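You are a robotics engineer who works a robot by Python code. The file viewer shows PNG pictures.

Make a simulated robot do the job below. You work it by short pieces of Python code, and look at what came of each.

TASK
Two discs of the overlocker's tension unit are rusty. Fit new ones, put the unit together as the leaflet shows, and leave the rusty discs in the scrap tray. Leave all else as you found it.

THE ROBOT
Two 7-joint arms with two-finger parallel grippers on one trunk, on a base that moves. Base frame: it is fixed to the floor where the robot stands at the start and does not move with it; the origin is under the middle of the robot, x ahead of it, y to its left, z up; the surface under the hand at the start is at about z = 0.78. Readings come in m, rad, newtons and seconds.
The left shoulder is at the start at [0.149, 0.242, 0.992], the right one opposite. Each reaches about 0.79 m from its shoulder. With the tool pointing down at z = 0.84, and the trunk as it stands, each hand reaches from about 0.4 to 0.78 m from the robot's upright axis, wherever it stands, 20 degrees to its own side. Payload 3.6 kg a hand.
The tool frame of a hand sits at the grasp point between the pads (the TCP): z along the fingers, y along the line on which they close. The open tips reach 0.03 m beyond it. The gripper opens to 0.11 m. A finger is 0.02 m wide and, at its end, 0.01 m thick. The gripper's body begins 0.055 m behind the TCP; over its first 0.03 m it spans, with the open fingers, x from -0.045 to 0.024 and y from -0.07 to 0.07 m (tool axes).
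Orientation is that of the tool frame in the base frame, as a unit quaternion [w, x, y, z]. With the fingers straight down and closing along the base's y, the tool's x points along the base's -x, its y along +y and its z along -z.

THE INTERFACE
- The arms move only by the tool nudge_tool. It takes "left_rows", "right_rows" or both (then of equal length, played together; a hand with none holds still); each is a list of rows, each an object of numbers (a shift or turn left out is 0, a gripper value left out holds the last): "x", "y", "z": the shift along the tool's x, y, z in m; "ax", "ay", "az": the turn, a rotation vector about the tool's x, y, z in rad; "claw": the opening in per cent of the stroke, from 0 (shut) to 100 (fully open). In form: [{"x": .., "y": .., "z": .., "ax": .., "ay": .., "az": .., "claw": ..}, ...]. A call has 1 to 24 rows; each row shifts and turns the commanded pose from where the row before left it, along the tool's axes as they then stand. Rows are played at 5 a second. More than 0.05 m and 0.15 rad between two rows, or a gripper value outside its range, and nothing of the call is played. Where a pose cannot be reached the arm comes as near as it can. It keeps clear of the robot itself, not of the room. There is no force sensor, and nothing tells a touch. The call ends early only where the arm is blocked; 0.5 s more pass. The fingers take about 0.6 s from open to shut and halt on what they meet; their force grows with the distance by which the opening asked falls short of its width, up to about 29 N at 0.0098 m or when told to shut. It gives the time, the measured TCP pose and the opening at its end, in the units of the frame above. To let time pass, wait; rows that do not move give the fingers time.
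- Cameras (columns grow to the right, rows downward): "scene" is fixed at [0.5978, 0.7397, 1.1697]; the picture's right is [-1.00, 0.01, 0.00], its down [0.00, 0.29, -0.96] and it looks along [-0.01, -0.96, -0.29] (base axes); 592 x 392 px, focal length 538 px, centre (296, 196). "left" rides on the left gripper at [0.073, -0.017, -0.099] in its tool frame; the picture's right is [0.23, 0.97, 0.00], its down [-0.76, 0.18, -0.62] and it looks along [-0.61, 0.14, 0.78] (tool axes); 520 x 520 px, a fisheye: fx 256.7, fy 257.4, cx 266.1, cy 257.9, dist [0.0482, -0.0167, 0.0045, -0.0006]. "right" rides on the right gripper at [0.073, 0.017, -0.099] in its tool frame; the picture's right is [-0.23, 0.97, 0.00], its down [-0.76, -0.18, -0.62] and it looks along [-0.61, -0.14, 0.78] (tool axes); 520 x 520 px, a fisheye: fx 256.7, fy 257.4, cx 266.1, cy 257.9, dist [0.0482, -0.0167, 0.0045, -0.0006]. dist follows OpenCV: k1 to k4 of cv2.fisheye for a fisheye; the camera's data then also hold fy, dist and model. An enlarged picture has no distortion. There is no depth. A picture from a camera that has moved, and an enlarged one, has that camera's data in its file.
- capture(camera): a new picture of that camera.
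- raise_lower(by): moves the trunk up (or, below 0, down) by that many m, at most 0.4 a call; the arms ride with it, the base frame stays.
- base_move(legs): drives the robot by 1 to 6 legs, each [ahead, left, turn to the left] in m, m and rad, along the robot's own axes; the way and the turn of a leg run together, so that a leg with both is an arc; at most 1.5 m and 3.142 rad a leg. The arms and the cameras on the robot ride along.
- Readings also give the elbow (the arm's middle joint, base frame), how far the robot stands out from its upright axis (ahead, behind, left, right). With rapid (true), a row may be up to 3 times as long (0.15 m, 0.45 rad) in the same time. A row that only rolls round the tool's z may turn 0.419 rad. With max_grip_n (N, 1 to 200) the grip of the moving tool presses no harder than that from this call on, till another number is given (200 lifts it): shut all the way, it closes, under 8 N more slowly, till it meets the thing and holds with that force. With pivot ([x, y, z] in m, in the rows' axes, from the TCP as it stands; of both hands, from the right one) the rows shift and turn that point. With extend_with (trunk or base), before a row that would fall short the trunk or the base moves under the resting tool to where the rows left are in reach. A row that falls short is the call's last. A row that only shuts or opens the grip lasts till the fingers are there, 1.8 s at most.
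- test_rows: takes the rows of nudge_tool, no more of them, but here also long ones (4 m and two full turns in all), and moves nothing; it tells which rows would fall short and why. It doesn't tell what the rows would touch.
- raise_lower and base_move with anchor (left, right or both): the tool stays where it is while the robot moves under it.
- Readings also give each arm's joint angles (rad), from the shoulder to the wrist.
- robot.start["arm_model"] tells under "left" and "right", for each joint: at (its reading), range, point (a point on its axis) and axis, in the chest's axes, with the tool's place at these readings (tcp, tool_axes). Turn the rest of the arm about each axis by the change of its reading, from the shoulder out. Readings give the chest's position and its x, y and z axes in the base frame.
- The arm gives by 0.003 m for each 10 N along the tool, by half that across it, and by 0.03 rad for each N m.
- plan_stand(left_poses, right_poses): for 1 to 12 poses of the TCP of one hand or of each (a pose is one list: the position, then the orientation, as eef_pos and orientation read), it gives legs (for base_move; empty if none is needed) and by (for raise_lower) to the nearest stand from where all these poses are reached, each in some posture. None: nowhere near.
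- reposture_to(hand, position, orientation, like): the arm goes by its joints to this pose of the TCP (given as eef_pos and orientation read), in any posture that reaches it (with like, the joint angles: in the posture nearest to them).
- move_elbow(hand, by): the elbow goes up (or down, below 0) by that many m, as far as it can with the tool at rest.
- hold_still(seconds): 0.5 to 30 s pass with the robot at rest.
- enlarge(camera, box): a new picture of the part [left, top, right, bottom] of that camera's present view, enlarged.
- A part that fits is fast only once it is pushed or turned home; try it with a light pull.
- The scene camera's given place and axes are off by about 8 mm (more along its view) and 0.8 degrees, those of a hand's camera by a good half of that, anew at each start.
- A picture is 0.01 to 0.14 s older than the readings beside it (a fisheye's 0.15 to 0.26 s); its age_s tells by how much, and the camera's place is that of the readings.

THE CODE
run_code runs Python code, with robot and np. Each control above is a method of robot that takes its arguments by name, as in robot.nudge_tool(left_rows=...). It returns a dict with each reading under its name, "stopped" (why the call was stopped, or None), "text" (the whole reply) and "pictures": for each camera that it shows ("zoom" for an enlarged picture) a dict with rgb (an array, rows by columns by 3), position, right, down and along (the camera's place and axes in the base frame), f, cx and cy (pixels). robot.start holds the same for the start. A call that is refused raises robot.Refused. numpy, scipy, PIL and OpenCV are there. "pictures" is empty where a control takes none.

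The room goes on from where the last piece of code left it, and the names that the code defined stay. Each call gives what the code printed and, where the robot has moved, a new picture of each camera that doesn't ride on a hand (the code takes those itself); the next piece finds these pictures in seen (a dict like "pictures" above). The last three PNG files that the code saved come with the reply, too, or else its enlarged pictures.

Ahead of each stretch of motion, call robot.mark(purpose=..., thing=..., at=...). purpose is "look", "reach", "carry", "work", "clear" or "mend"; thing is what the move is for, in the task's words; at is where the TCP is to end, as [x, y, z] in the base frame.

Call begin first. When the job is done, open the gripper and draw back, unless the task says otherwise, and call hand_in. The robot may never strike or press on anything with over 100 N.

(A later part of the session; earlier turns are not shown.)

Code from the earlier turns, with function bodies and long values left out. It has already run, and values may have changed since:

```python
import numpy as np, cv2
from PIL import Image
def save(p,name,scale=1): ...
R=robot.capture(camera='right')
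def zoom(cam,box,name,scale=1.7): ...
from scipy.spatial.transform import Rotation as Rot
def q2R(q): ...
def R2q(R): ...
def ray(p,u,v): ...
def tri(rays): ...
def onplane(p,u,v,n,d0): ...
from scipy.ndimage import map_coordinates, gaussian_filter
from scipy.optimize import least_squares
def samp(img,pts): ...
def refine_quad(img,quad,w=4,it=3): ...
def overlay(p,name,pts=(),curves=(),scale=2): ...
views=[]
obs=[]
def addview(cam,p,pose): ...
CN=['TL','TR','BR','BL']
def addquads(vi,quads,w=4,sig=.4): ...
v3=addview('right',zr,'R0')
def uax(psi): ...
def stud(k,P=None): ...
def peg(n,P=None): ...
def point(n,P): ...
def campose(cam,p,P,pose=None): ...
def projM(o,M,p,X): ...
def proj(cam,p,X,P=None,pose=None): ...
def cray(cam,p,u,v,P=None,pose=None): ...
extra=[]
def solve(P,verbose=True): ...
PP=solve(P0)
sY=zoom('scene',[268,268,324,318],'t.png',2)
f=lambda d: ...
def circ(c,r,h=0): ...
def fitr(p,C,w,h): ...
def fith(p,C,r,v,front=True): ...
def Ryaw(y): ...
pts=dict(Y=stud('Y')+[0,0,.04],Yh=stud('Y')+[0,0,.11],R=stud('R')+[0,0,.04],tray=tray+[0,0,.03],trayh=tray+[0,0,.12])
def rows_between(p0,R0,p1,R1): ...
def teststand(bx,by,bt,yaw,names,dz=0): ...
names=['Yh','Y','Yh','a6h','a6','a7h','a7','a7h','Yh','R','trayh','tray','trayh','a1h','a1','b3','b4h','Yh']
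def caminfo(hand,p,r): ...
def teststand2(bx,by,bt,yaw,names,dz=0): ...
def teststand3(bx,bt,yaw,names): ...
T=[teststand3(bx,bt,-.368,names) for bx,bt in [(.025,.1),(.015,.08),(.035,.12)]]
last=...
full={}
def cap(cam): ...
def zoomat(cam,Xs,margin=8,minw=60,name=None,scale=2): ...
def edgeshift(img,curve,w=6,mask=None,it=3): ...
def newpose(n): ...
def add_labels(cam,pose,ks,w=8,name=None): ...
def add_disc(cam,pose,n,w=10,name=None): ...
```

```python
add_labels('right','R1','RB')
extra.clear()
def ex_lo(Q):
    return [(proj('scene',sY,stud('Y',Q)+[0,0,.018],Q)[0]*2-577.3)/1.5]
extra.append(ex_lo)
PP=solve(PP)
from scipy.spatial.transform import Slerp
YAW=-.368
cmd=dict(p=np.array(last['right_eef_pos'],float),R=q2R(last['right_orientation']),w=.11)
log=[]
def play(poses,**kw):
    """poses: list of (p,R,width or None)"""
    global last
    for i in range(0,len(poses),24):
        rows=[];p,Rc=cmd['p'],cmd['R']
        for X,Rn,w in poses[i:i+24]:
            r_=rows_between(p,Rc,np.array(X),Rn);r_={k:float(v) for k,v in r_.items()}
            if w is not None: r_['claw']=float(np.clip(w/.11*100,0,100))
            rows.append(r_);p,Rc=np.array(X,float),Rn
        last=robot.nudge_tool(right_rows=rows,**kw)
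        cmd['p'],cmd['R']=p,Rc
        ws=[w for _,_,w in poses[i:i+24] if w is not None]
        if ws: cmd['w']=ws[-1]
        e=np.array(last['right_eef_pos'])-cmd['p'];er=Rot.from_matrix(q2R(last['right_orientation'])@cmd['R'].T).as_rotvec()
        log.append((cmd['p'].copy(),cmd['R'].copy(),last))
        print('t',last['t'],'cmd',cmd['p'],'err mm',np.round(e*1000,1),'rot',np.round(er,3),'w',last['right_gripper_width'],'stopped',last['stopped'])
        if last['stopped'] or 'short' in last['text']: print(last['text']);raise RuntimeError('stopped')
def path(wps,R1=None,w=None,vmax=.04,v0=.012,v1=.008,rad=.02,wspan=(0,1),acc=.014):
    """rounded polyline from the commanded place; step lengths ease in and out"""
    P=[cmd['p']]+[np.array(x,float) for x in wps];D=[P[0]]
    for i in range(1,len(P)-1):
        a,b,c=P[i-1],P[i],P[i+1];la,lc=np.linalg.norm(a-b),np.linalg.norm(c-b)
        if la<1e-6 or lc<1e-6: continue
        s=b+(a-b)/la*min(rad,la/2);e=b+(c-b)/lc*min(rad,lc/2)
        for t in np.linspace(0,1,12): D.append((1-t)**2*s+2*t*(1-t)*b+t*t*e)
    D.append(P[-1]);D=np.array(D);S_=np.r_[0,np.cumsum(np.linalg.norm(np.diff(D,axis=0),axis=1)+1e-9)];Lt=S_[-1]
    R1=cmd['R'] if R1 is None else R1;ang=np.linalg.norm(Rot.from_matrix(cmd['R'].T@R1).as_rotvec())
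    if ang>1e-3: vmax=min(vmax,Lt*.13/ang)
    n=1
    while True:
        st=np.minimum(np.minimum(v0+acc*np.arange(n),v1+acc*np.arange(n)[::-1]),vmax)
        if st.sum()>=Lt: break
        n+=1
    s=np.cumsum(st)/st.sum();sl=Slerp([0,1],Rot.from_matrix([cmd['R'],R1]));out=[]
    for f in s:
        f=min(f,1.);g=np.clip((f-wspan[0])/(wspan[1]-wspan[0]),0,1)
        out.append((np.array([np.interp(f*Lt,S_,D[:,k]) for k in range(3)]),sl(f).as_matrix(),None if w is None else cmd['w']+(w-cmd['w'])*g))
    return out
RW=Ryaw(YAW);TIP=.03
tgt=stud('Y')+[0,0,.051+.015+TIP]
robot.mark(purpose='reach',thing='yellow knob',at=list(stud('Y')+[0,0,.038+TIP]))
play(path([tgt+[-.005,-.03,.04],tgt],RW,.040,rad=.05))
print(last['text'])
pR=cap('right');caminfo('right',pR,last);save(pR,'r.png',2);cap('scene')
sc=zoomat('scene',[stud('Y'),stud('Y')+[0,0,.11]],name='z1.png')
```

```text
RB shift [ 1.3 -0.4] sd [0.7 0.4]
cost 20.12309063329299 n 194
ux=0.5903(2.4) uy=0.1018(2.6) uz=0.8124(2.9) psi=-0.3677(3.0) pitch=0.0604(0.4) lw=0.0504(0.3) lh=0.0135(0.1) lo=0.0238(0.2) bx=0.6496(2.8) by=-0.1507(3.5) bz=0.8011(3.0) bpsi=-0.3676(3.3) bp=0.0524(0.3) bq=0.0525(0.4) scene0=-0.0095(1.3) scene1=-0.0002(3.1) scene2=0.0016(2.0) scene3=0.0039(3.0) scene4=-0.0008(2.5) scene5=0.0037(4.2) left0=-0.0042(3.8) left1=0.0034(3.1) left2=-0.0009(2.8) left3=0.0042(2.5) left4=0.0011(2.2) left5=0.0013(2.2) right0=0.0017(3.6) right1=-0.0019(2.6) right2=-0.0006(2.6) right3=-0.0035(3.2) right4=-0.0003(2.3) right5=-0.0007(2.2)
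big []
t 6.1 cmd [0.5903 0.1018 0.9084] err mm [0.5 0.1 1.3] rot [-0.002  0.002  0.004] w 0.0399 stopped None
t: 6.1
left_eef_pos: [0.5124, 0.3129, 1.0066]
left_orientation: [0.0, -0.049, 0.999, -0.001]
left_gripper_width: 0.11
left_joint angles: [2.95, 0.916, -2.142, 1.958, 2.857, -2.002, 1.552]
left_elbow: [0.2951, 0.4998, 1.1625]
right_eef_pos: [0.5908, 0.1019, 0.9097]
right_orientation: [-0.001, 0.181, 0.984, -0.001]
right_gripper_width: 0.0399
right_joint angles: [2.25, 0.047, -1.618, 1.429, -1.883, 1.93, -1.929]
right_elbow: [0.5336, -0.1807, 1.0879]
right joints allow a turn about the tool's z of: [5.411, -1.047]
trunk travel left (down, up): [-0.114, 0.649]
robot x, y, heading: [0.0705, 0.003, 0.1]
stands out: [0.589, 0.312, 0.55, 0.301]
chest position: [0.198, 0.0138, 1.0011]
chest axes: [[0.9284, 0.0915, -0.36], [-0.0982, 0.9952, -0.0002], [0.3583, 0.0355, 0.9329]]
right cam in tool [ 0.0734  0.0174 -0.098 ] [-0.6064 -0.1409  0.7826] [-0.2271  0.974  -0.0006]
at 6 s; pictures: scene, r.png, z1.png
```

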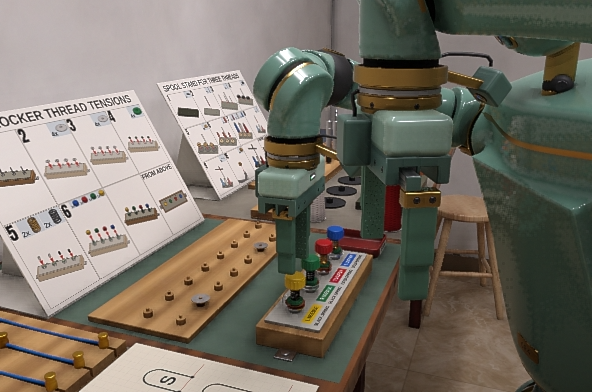

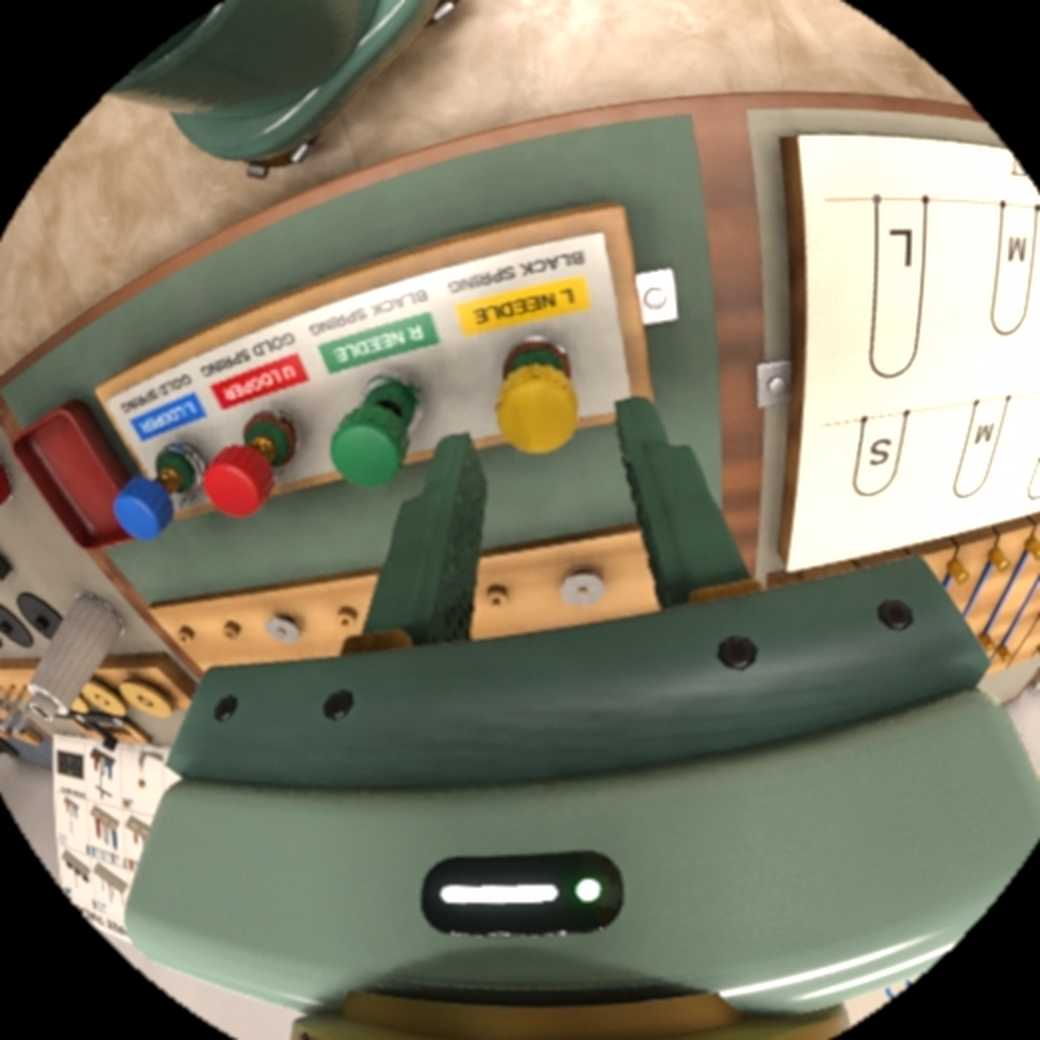

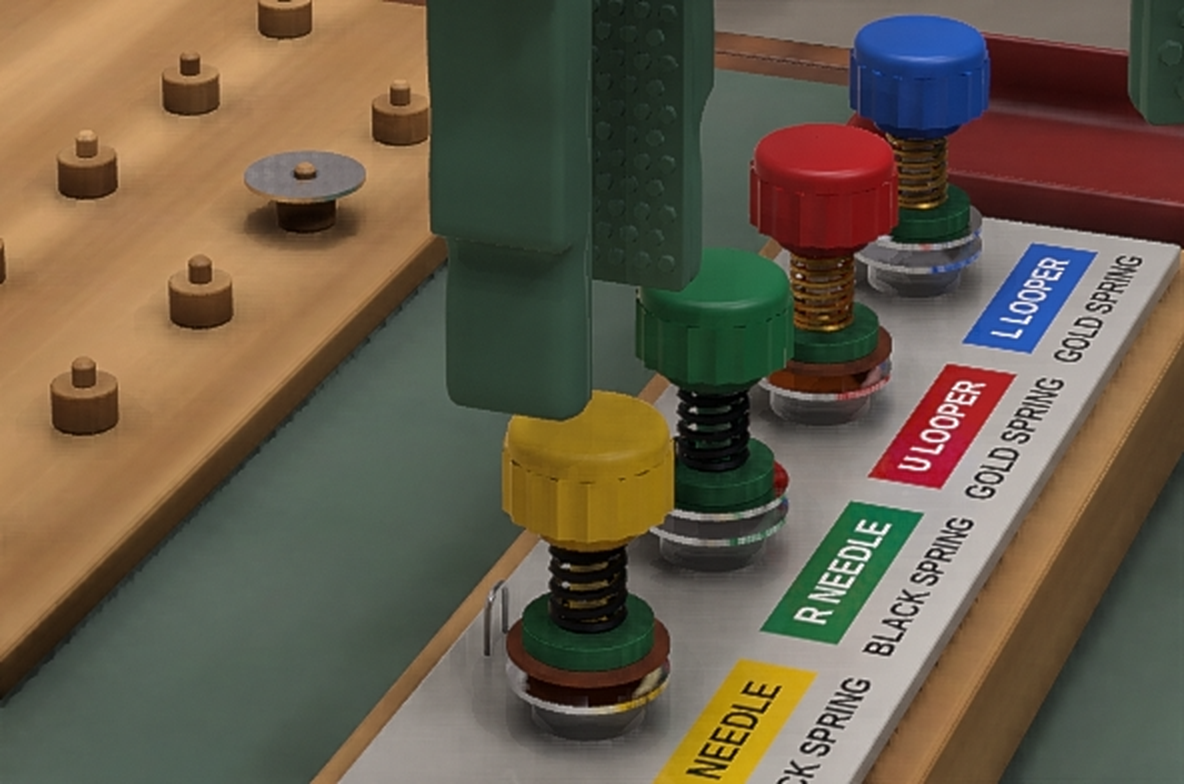

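```python
newpose('R2')
for k in 'YGRB': add_labels('right','R2',k,w=16 if k in 'YG' else 10,name='t.png')
add_disc('right','R2','a7',w=14);add_disc('right','R2','a3',w=14)
PP=solve(PP)
def toolpose(r=None):
    r=r or last; return np.array(r['right_eef_pos']),q2R(r['right_orientation'])
def T2W(X,r=None):
    p,Rt=toolpose(r);return p+np.array(X)@Rt.T
def box_edges(w):
    cs=[]
    for s in (1,-1):
        c=[(.01,s*w/2,.03),(-.01,s*w/2,.03),(-.01,s*(w/2+.01),.03),(.01,s*(w/2+.01),.03)]
        for i in range(4): cs.append(np.linspace(c[i],c[(i+1)%4],30));cs.append(np.linspace(c[i],np.array(c[i])-[0,0,.02],30))
    return cs
fz=zoomat('right',T2W([(.01,.03,.03),(-.01,-.03,.03),(.01,-.03,.02),(-.01,.03,.02)]),name='z1.png')
fs=zoomat('scene',T2W([(.01,.03,.03),(-.01,-.03,.03),(.01,-.03,.015),(-.01,.03,.02)]),margin=3,minw=50,name='z2.png')
overlay(fs,'z3.png',curves=[proj('scene',fs,T2W(c)) for c in box_edges(.04)])
r2=last
```

```text
Y shift [-12.    4.2] sd [0.7 0.5]
G shift [-12.6   4.2] sd [0.5 0.5]
Traceback (most recent call last):
  File "code20", line 3, in <module>
    for k in 'YGRB': add_labels('right','R2',k,w=16 if k in 'YG' else 10,name='t.png')
                     ~~~~~~~~~~^^^^^^^^^^^^^^^^^^^^^^^^^^^^^^^^^^^^^^^^^^^^^^^^^^^^^^^
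  File "code18", line 30, in add_labels
    o=addquads(vi,pred,w,.6)
  File "code9", line 44, in addquads
    r=refine_quad(views[vi]['p']['rgb'],q,w)
  File "code9", line 25, in refine_quad
    vx,vy,x0,y0=cv2.fitLine(P,cv2.DIST_HUBER,0,.01,.01).ravel()
                ~~~~~~~~~~~^^^^^^^^^^^^^^^^^^^^^^^^^^^^
cv2.error: OpenCV(4.12.0) /io/opencv/modules/imgproc/src/linefit.cpp:618: error: (-215:Assertion failed) npoints2 >= 0 || npoints3 >= 0 in function 'fitLine'
at 6 s; pictures: t.png
```

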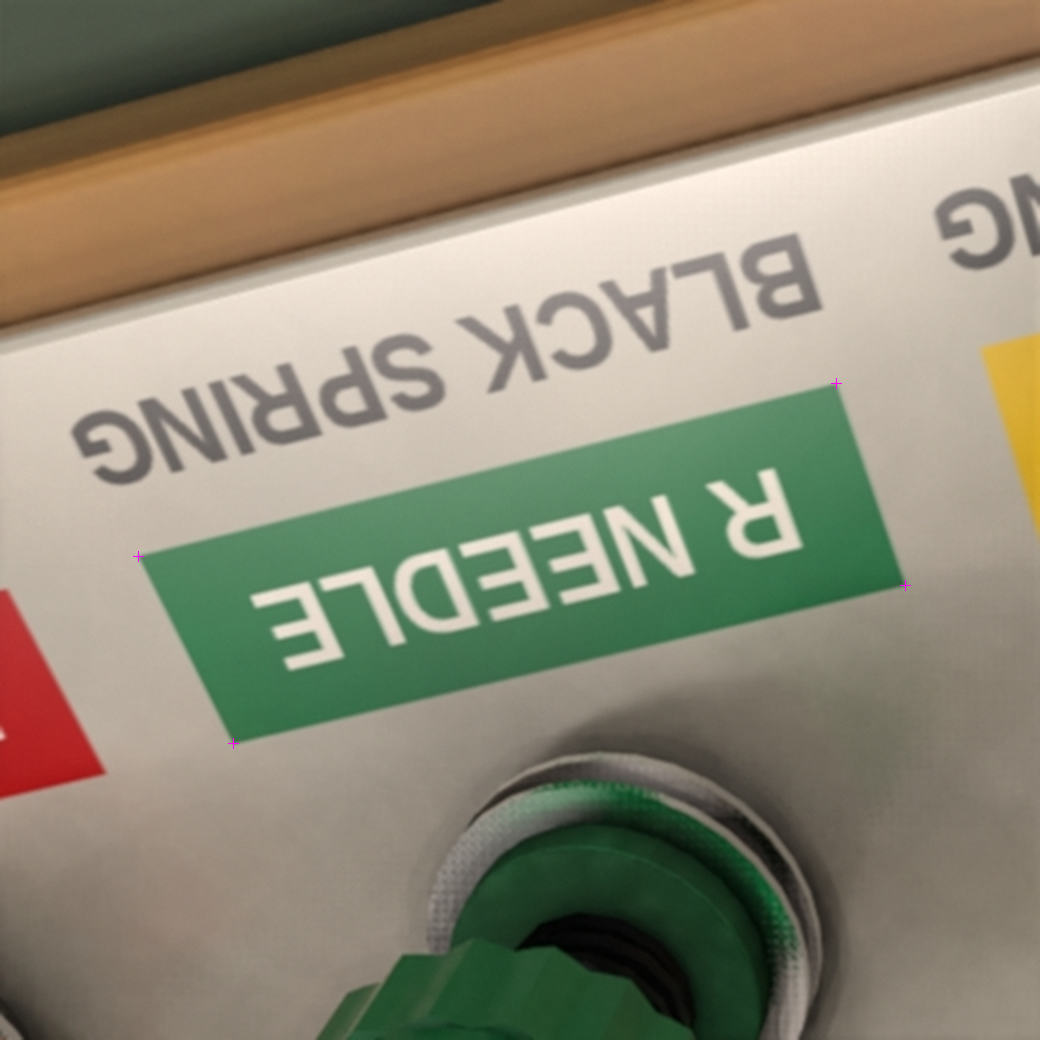

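```python
PP=solve(PP,False)
for k in 'RB': add_labels('right','R2',k,w=8)
add_disc('right','R2','a7',w=12);add_disc('right','R2','a3',w=12)
PP=solve(PP)
def toolpose(r=None):
    r=r or last; return np.array(r['right_eef_pos']),q2R(r['right_orientation'])
def T2W(X,r=None):
    p,Rt=toolpose(r);return p+np.array(X)@Rt.T
def box_edges(w):
    cs=[]
    for s in (1,-1):
        c=[(.01,s*w/2,.03),(-.01,s*w/2,.03),(-.01,s*(w/2+.01),.03),(.01,s*(w/2+.01),.03)]
        for i in range(4): cs.append(np.linspace(c[i],c[(i+1)%4],30));cs.append(np.linspace(c[i],np.array(c[i])-[0,0,.02],30))
    return cs
fz=zoomat('right',T2W([(.01,.03,.03),(-.01,-.03,.03),(.01,-.03,.02),(-.01,.03,.02)]))
overlay(fz,'z1.png',curves=[proj('right',fz,T2W(c)) for c in box_edges(.04)])
fs=zoomat('scene',T2W([(.01,.03,.03),(-.01,-.03,.03),(.01,-.03,.015),(-.01,.03,.02)]),margin=3,minw=50,name='z2.png')
overlay(fs,'z3.png',curves=[proj('scene',fs,T2W(c)) for c in box_edges(.04)])
r2=last
```

```text
R shift [0.5 0.7] sd [0.4 0.3]
B shift [-0.4  0.6] sd [0.3 0.2]
a7 [-1.9297  1.7769] 0.19996862255133693 0.2159342772836173
a3 [-2.2651  2.8144] 0.1345232588183377 0.23417212704756477
cost 25.434928890042194 n 236
ux=0.5890(1.5) uy=0.1014(1.5) uz=0.8137(2.2) psi=-0.3691(2.3) pitch=0.0601(0.1) lw=0.0502(0.1) lh=0.0134(0.0) lo=0.0237(0.2) bx=0.6476(1.4) by=-0.1501(1.3) bz=0.8024(2.2) bpsi=-0.3693(2.4) bp=0.0521(0.1) bq=0.0522(0.2) scene0=-0.0093(0.9) scene1=0.0015(2.3) scene2=0.0021(1.5) scene3=0.0041(2.3) scene4=-0.0013(2.2) scene5=0.0073(2.6) left0=-0.0045(3.7) left1=0.0028(2.8) left2=0.0001(2.3) left3=0.0035(1.9) left4=0.0005(2.0) left5=0.0006(2.0) right0=0.0044(2.0) right1=-0.0024(1.5) right2=0.0010(1.9) right3=-0.0030(1.6) right4=-0.0005(1.8) right5=-0.0008(1.9)
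big []
at 6 s; pictures: z1.png, z2.png, z3.png
```

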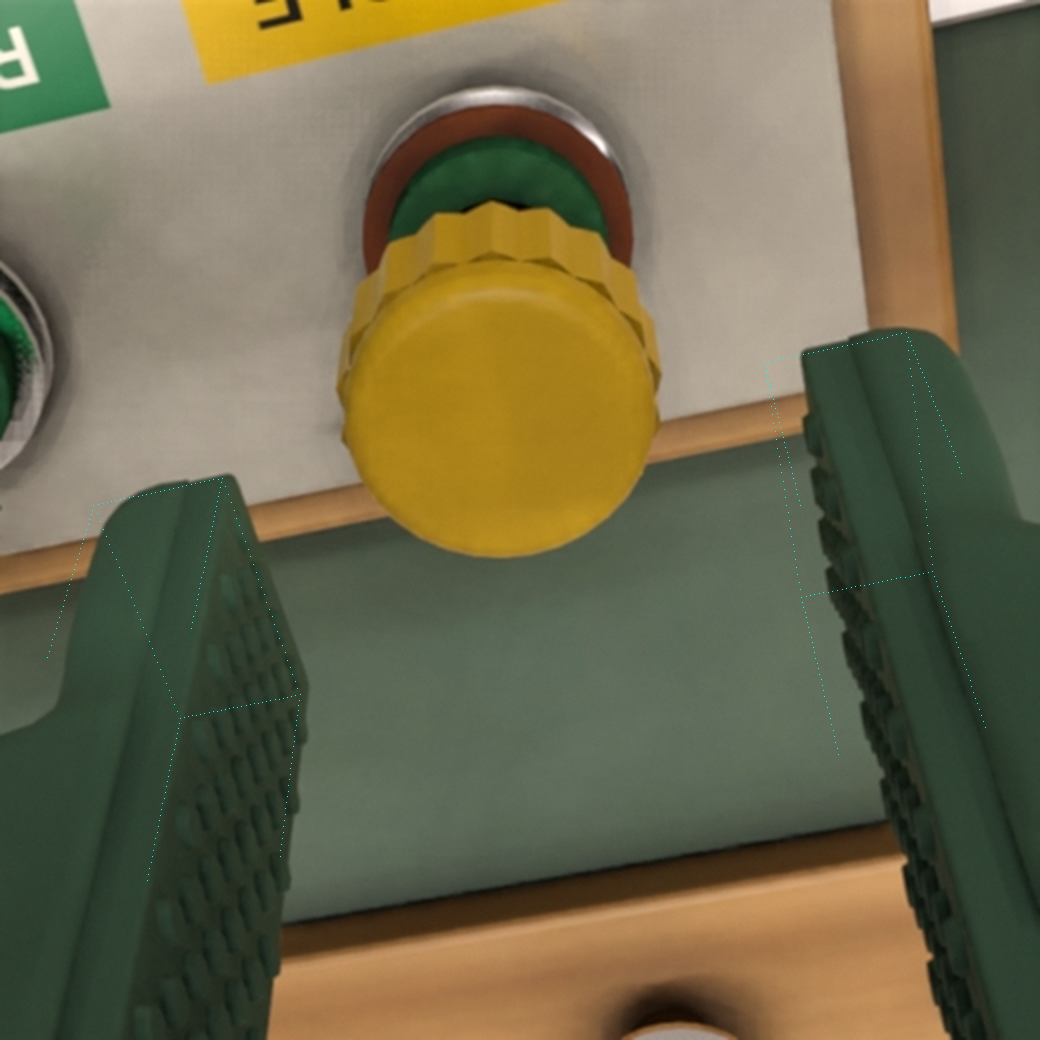

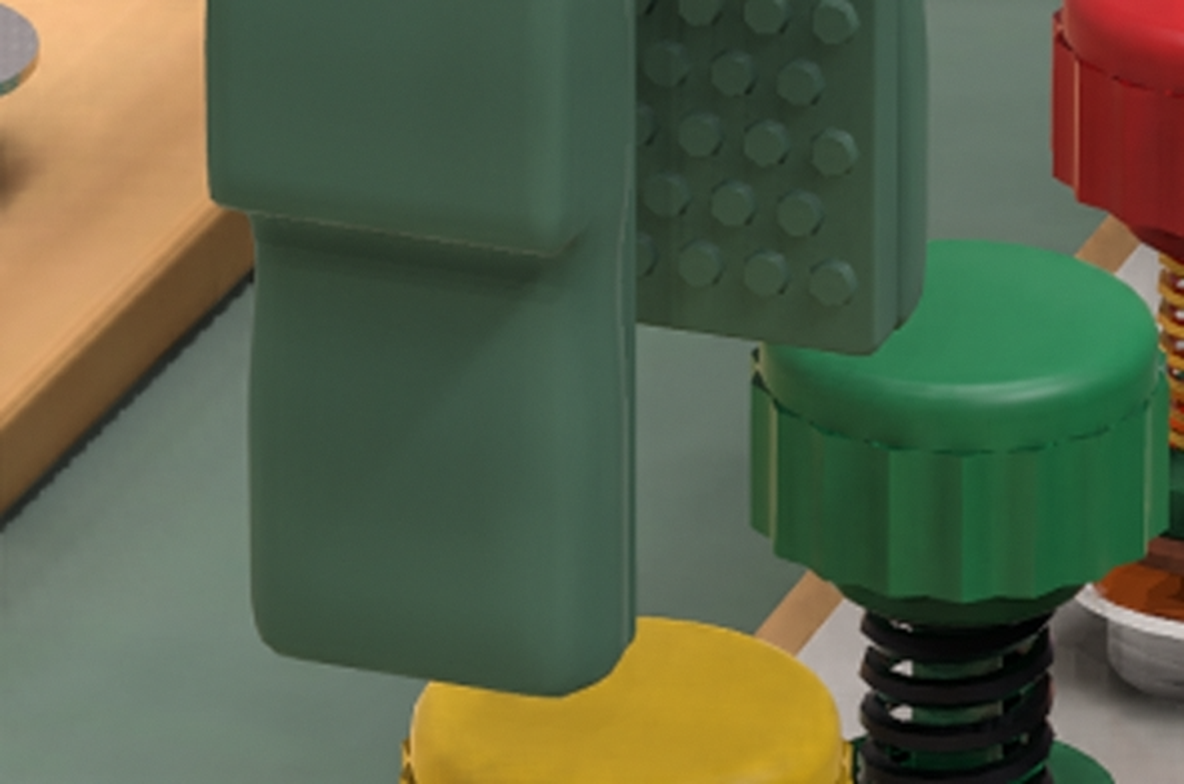

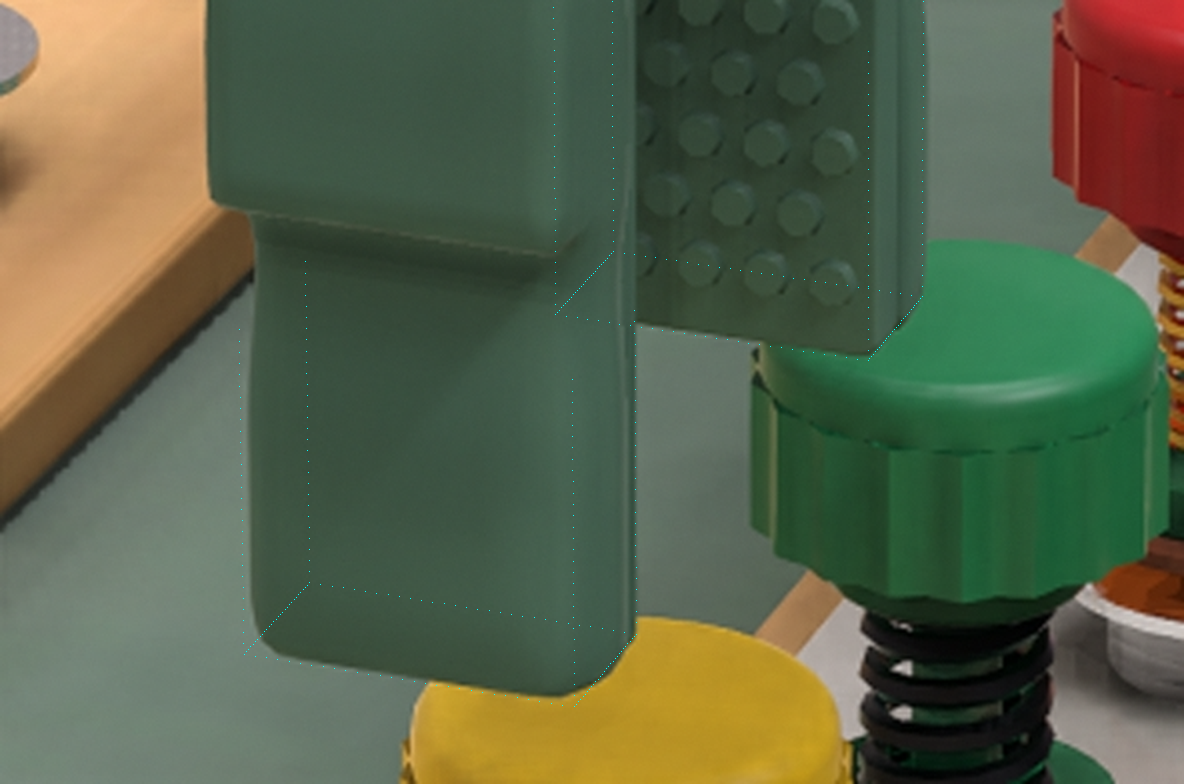

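```python
Mn=np.array([[-.2272,.9739,0],[0,0,0],[-.6075,-.1418,.7815]]);Mn[1]=np.cross(Mn[2],Mn[0]);U,_,Vt=np.linalg.svd(Mn.T);Mn=U@Vt
on=np.array([.0733,.017,-.099])
TP={}
def regpose(n,r,pic):
    p,Rt=toolpose(r);Mc=np.array([pic['right'],pic['down'],pic['along']]).T;U,_,Vt=np.linalg.svd(Mc);Rc=U@Vt@Mn.T
    Rf=Rot.from_matrix([Rt,Rc]).mean([.4,.6]).as_matrix();pc=np.array(pic['position'])-Rf@on
    TP[n]=(.8*p+.2*pc,Rf,r['right_gripper_width'])
    if n+'_0' not in PP: newpose(n)
first={}
for V in views:
    if V['cam']=='right': first.setdefault(V['pose'],V['p'])
regpose('R0',robot.start,first['R0'])
regpose('R1',{'right_eef_pos':[0.5319,-0.1207,1.0653],'right_orientation':[-0.001,-0.049,0.999,0.0],'right_gripper_width':.11},first['R1'])
regpose('R2',r2,first['R2'])
def truetool(pose,P):
    p,Rt,w=TP[pose];e=[P.get(f'{pose}_{i}',0.) for i in range(6)]
    return p+np.array(e[3:]),Rot.from_rotvec(e[:3]).as_matrix()@Rt
def mount(P):
    c=[P[f'right{i}'] for i in range(6)]
    return on+Mn@np.array(c[3:]),Mn@Rot.from_rotvec(c[:3]).as_matrix()
_campose0=campose
cur='R2'
def campose(cam,p,P,pose=None):
    if cam!='right': return _campose0(cam,p,P,None)
    pt,Rt=truetool(pose or cur,P);o,M=mount(P);return pt+Rt@o,Rt@M
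_point0=point
def point(n,P):
    if n[0]=='F':
        _,pose,sx,sy=n.split(':');pt,Rt=truetool(pose,P)
        return pt+Rt@np.array([int(sx)*P['fx'],int(sy)*(TP[pose][2]/2+P['fd']),P['fz']])
    return _point0(n,P)
PP.update(fx=.0098,fd=.0009,fz=.03)
extra.append(lambda Q:[(Q['fx']-.0098)/.0003,(Q['fd']-.0009)/.0005,(Q['fz']-.0298)/.0002,(Q['pitch']-.06)/.0001,(Q['bp']-.052)/.0001,(Q['bq']-.052)/.0001,(Q['psi']-Q['bpsi'])/.0005])
vf=addview('right',fz,'R2');vs=addview('scene',fs,'S');vr=addview('right',R['pictures']['right'],'R0')
obs+=[(vf,'F:R2:1:-1',232/2,474/2,1),(vf,'F:R2:-1:-1',308/2,690/2,1.2),(vf,'F:R2:1:1',801/2,352/2,1),
      (vs,'F:R2:1:-1',873/2,353/2,1.5),(vs,'F:R2:1:1',634/2,638/2,1.5),
      (v3,'F:R0:1:1',258/2,660/2,.8),(v3,'F:R0:-1:1',255/2,785/2,1),(vr,'F:R0:1:-1',358/2,461/2,.6),(vr,'F:R0:-1:-1',381/2,510/2,.6)]
PP=solve(PP)
for n in TP: print(n,np.round([PP[f'{n}_{i}']*1000 for i in range(6)],2))
pt,Rt=truetool('R2',PP);print(pt,'stud in tool',Rt.T@(stud('Y')-pt),stud('Y'))
overlay(fz,'z1.png',curves=[proj('right',fz,pt+c@Rt.T) for c in box_edges(.04)]+[proj('right',fz,circ(stud('Y'),r_,h)) for r_,h in [(.013,.013),(.013,.007),(.0105,.017),(.0126,.049)]])
```

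```text
cost 32.66950918299759 n 261
ux=0.5893(0.3) uy=0.0995(0.3) uz=0.8126(0.4) psi=-0.3712(1.4) pitch=0.0599(0.1) lw=0.0500(0.1) lh=0.0134(0.0) lo=0.0236(0.1) bx=0.6471(0.5) by=-0.1512(0.3) bz=0.8013(0.5) bpsi=-0.3713(1.5) bp=0.0520(0.1) bq=0.0520(0.1) scene0=-0.0093(0.8) scene1=0.0036(1.6) scene2=0.0024(1.3) scene3=0.0023(1.2) scene4=-0.0001(0.7) scene5=0.0121(0.9) left0=-0.0049(3.6) left1=0.0020(2.6) left2=0.0017(1.9) left3=0.0011(0.7) left4=-0.0004(1.2) left5=0.0024(1.2) right0=0.0058(1.7) right1=-0.0026(1.1) right2=0.0031(1.2) right3=-0.0041(0.2) right4=-0.0009(0.3) right5=0.0018(0.3) fx=0.0097(0.1) fd=0.0008(0.1) fz=0.0298(0.2)
big []
R0 [-0.29 -0.07 -0.07  0.06  0.01 -0.06]
R1 [ 0.38 -0.2   0.5  -0.15 -0.02  0.49]
R2 [-0.09  0.54 -0.18  0.09  0.02 -0.34]
[0.5909 0.102  0.9091] stud in tool [ 0.0003 -0.0027  0.0966] [0.5893 0.0995 0.8126]
at 6 s; pictures: z1.png
```

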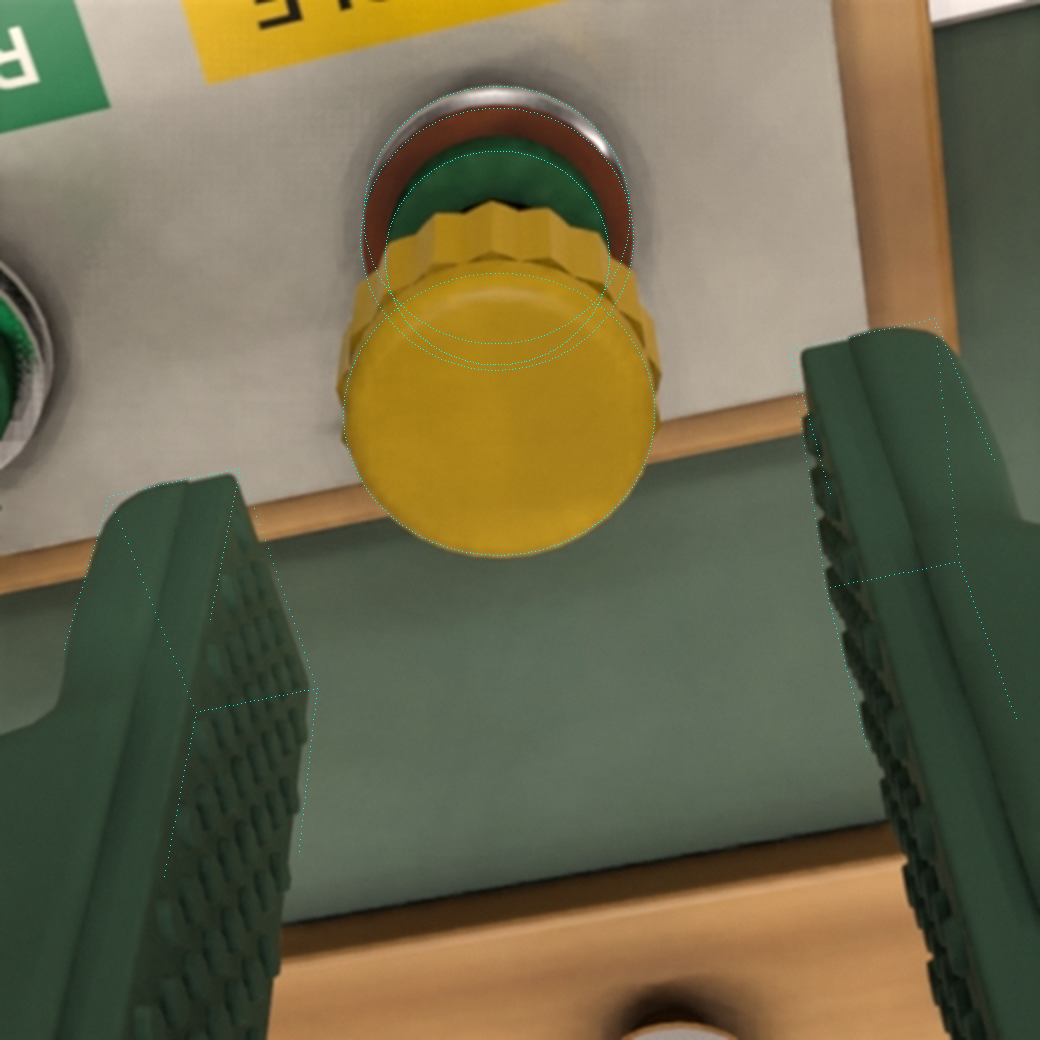

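```python
cmd['p'],cmd['R']=truetool('R2',PP)
YAW=PP['psi'];RW=Ryaw(YAW)
def at(base,h): return np.asarray(base)+[0,0,h+TIP]   # TCP for the tips at h over base
def grip(w=0.,n=None):
    kw={} if n is None else dict(max_grip_n=n)
    play([(cmd['p'],cmd['R'],w)],**kw)
def look(name_r='z1.png',name_s='z2.png',extraX=()):
    global cur
    pr_=cap('right');cap('scene');cur=f'R{len(TP)}';regpose(cur,last,pr_)
    zr_=zoomat('right',list(T2W([(.012,.028,.03),(-.012,-.028,.02),(.012,-.028,.05),(.012,.028,.05)]))+list(extraX),name=name_r)
    zs_=zoomat('scene',list(T2W([(.015,.025,.03),(-.015,-.025,.01),(0,0,.07)]))+list(extraX),margin=3,name=name_s)
    return zr_,zs_
robot.mark(purpose='reach',thing='yellow knob',at=list(at(stud('Y'),.0375)))
play(path([at(stud('Y'),.0375)],RW,.036,v0=.008,v1=.005,acc=.006))
grip(0.)
robot.mark(purpose='work',thing='pull the yellow knob off its stud',at=list(at(stud('Y'),.0375+.03)))
play(path([at(stud('Y'),.0375+.008)],vmax=.003))
_=look()
```

```text
t 7.3 cmd [0.5893 0.0995 0.8801] err mm [ 0.9 -0.4 -0. ] rot [-0.003 -0.004 -0.003] w 0.0367 stopped None
t 7.9 cmd [0.5893 0.0995 0.8801] err mm [ 0.9 -0.2  0.1] rot [-0.003 -0.004 -0.003] w 0.0259 stopped None
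t 8.8 cmd [0.5893 0.0995 0.8881] err mm [ 1.  -0.2 -7.9] rot [-0.006  0.001 -0.005] w 0.0259 stopped None
at 9 s; pictures: scene, z1.png, z2.png
```

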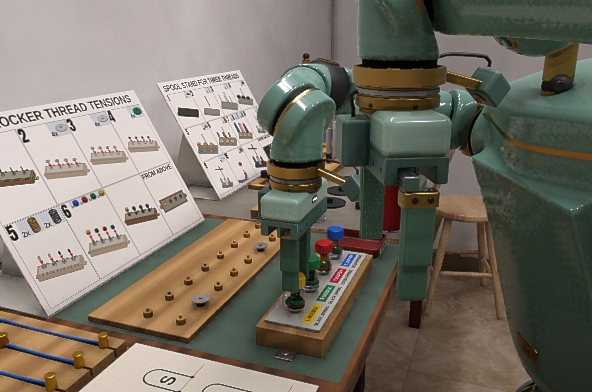

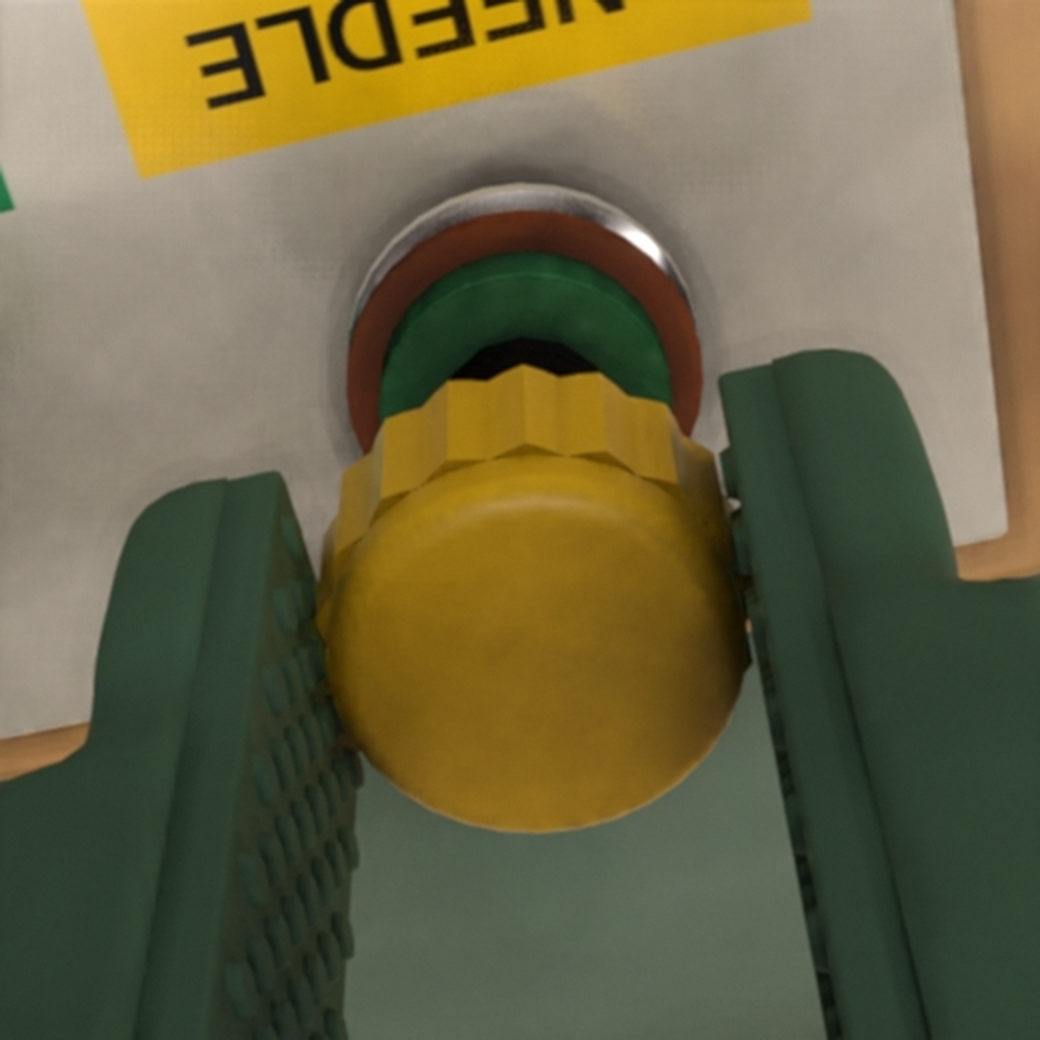

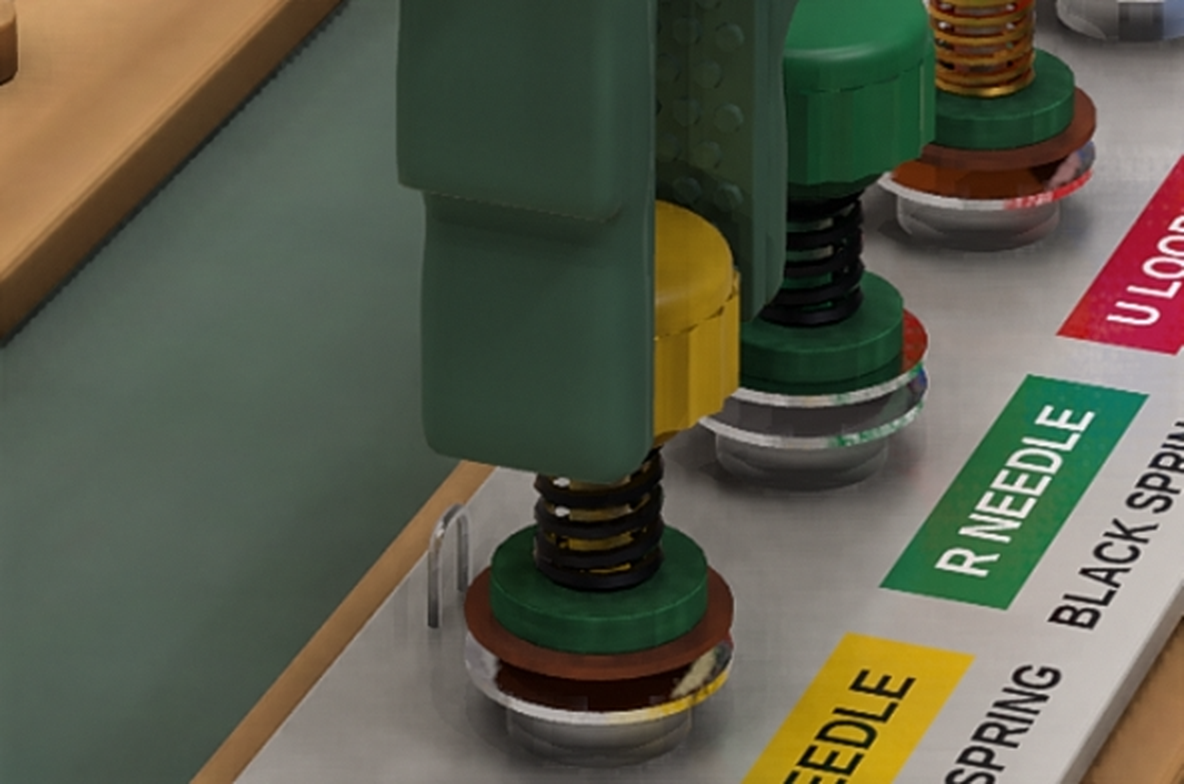

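```python
print(last['text'])
def enh(p,name,crop,scale):
    a=p['rgb'][crop[1]:crop[3],crop[0]:crop[2]].astype(float);a=np.clip((a-a.min())/(np.percentile(a,95)-a.min()),0,1)**.7*255
    Image.fromarray(a.astype(np.uint8)).resize((int(a.shape[1]*scale),int(a.shape[0]*scale)),Image.BICUBIC).save(name)
z=robot.enlarge(camera='scene',box=[0,163,30,183])['pictures']['zoom'];enh(z,'z1.png',[0,0,592,392],2)
z=zoom('scene',[68,195,130,255],'z2.png',2)
pl=cap('left');save(pl,'z3.png',2)
```

```text
t: 8.8
left_eef_pos: [0.5142, 0.3138, 1.0067]
left_orientation: [-0.001, -0.049, 0.999, -0.001]
left_gripper_width: 0.11
left_joint angles: [2.951, 0.916, -2.142, 1.958, 2.859, -2.004, 1.552]
left_elbow: [0.2929, 0.4984, 1.1627]
right_eef_pos: [0.5903, 0.0993, 0.8802]
right_orientation: [0.0, 0.187, 0.982, -0.003]
right_gripper_width: 0.0259
right_joint angles: [2.199, 0.061, -1.637, 1.484, -1.911, 1.878, -1.859]
right_elbow: [0.5422, -0.1854, 1.0727]
right joints allow a turn about the tool's z of: [5.236, -1.047]
trunk travel left (down, up): [-0.114, 0.649]
robot x, y, heading: [0.0704, 0.003, 0.1]
stands out: [0.587, 0.312, 0.55, 0.303]
chest position: [0.1997, 0.0131, 0.9998]
chest axes: [[0.9277, 0.0914, -0.3619], [-0.0981, 0.9952, -0.0003], [0.3601, 0.0358, 0.9322]]
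at 9 s; pictures: z1.png, z2.png, z3.png
```

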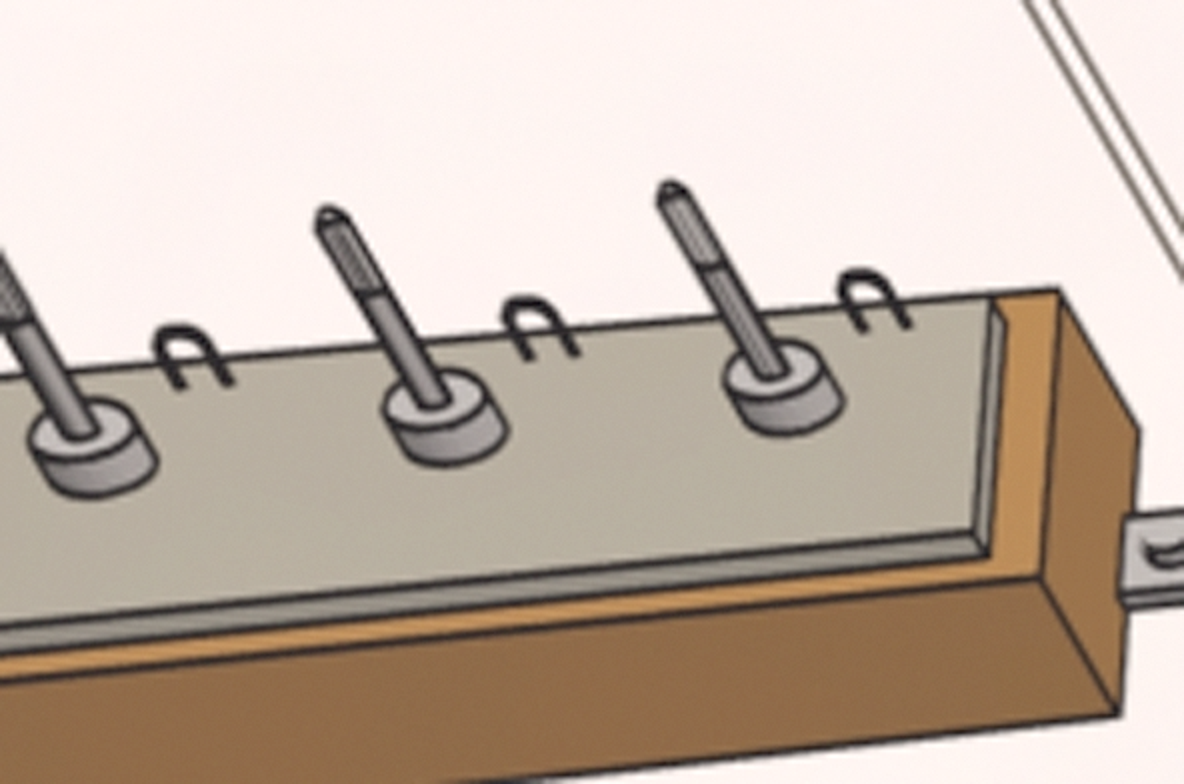

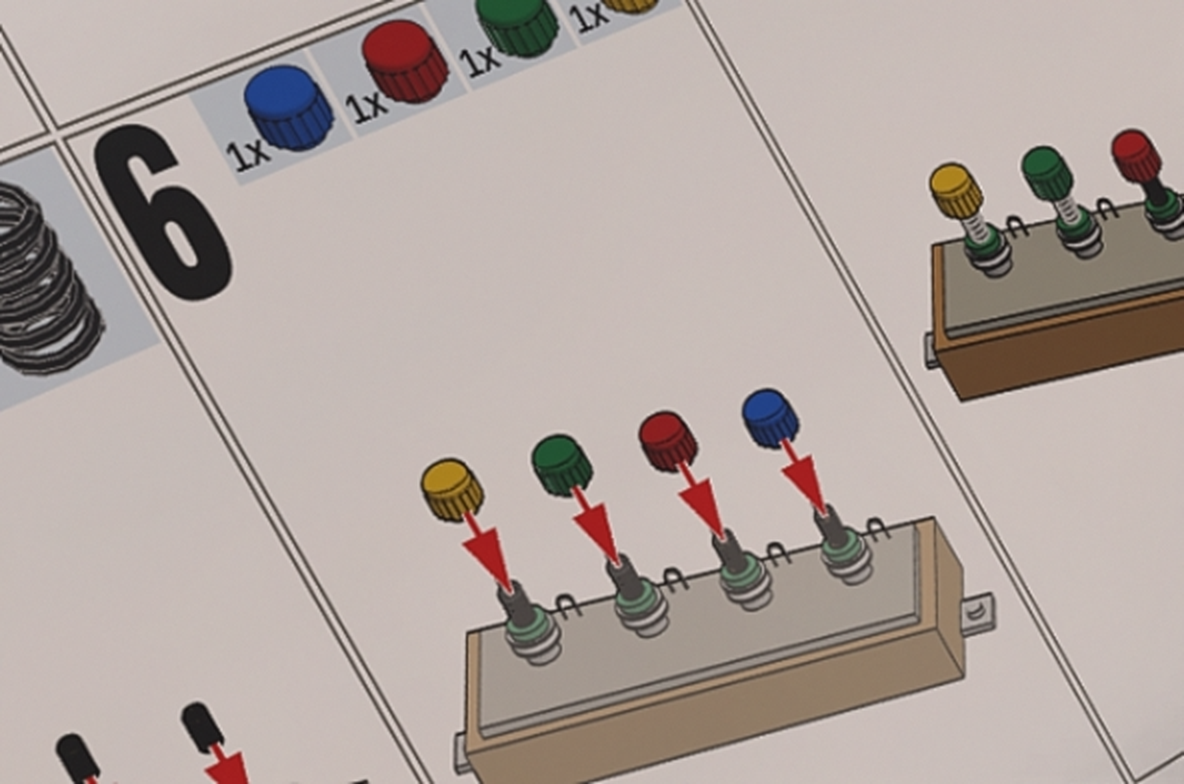

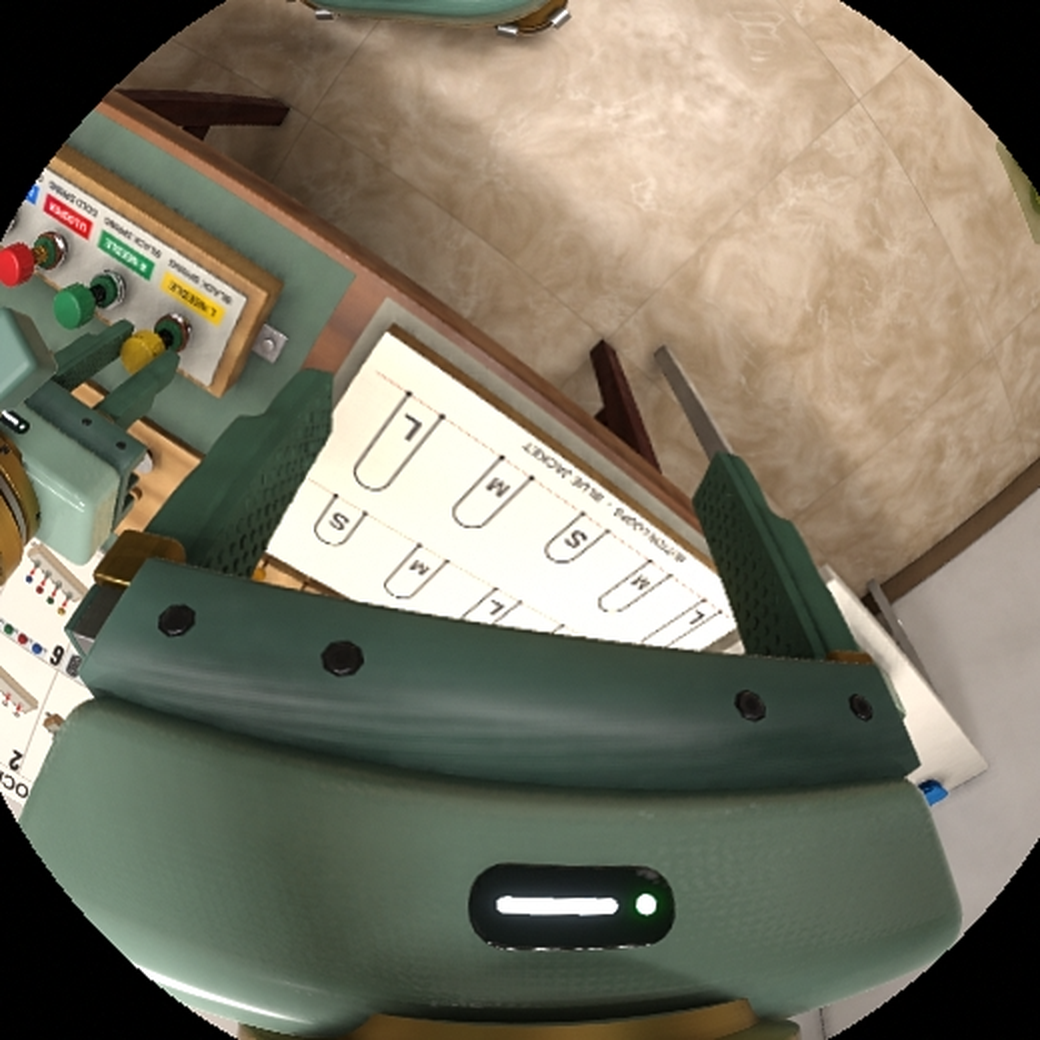

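```python
play(path([at(stud('Y'),.0375+.013)],vmax=.002))
_=look()
```

```text
t 9.7 cmd [0.5893 0.0995 0.8931] err mm [-0.   0.1 -7.9] rot [-0.004  0.003 -0.005] w 0.026 stopped None
at 10 s; pictures: scene, z1.png, z2.png
```

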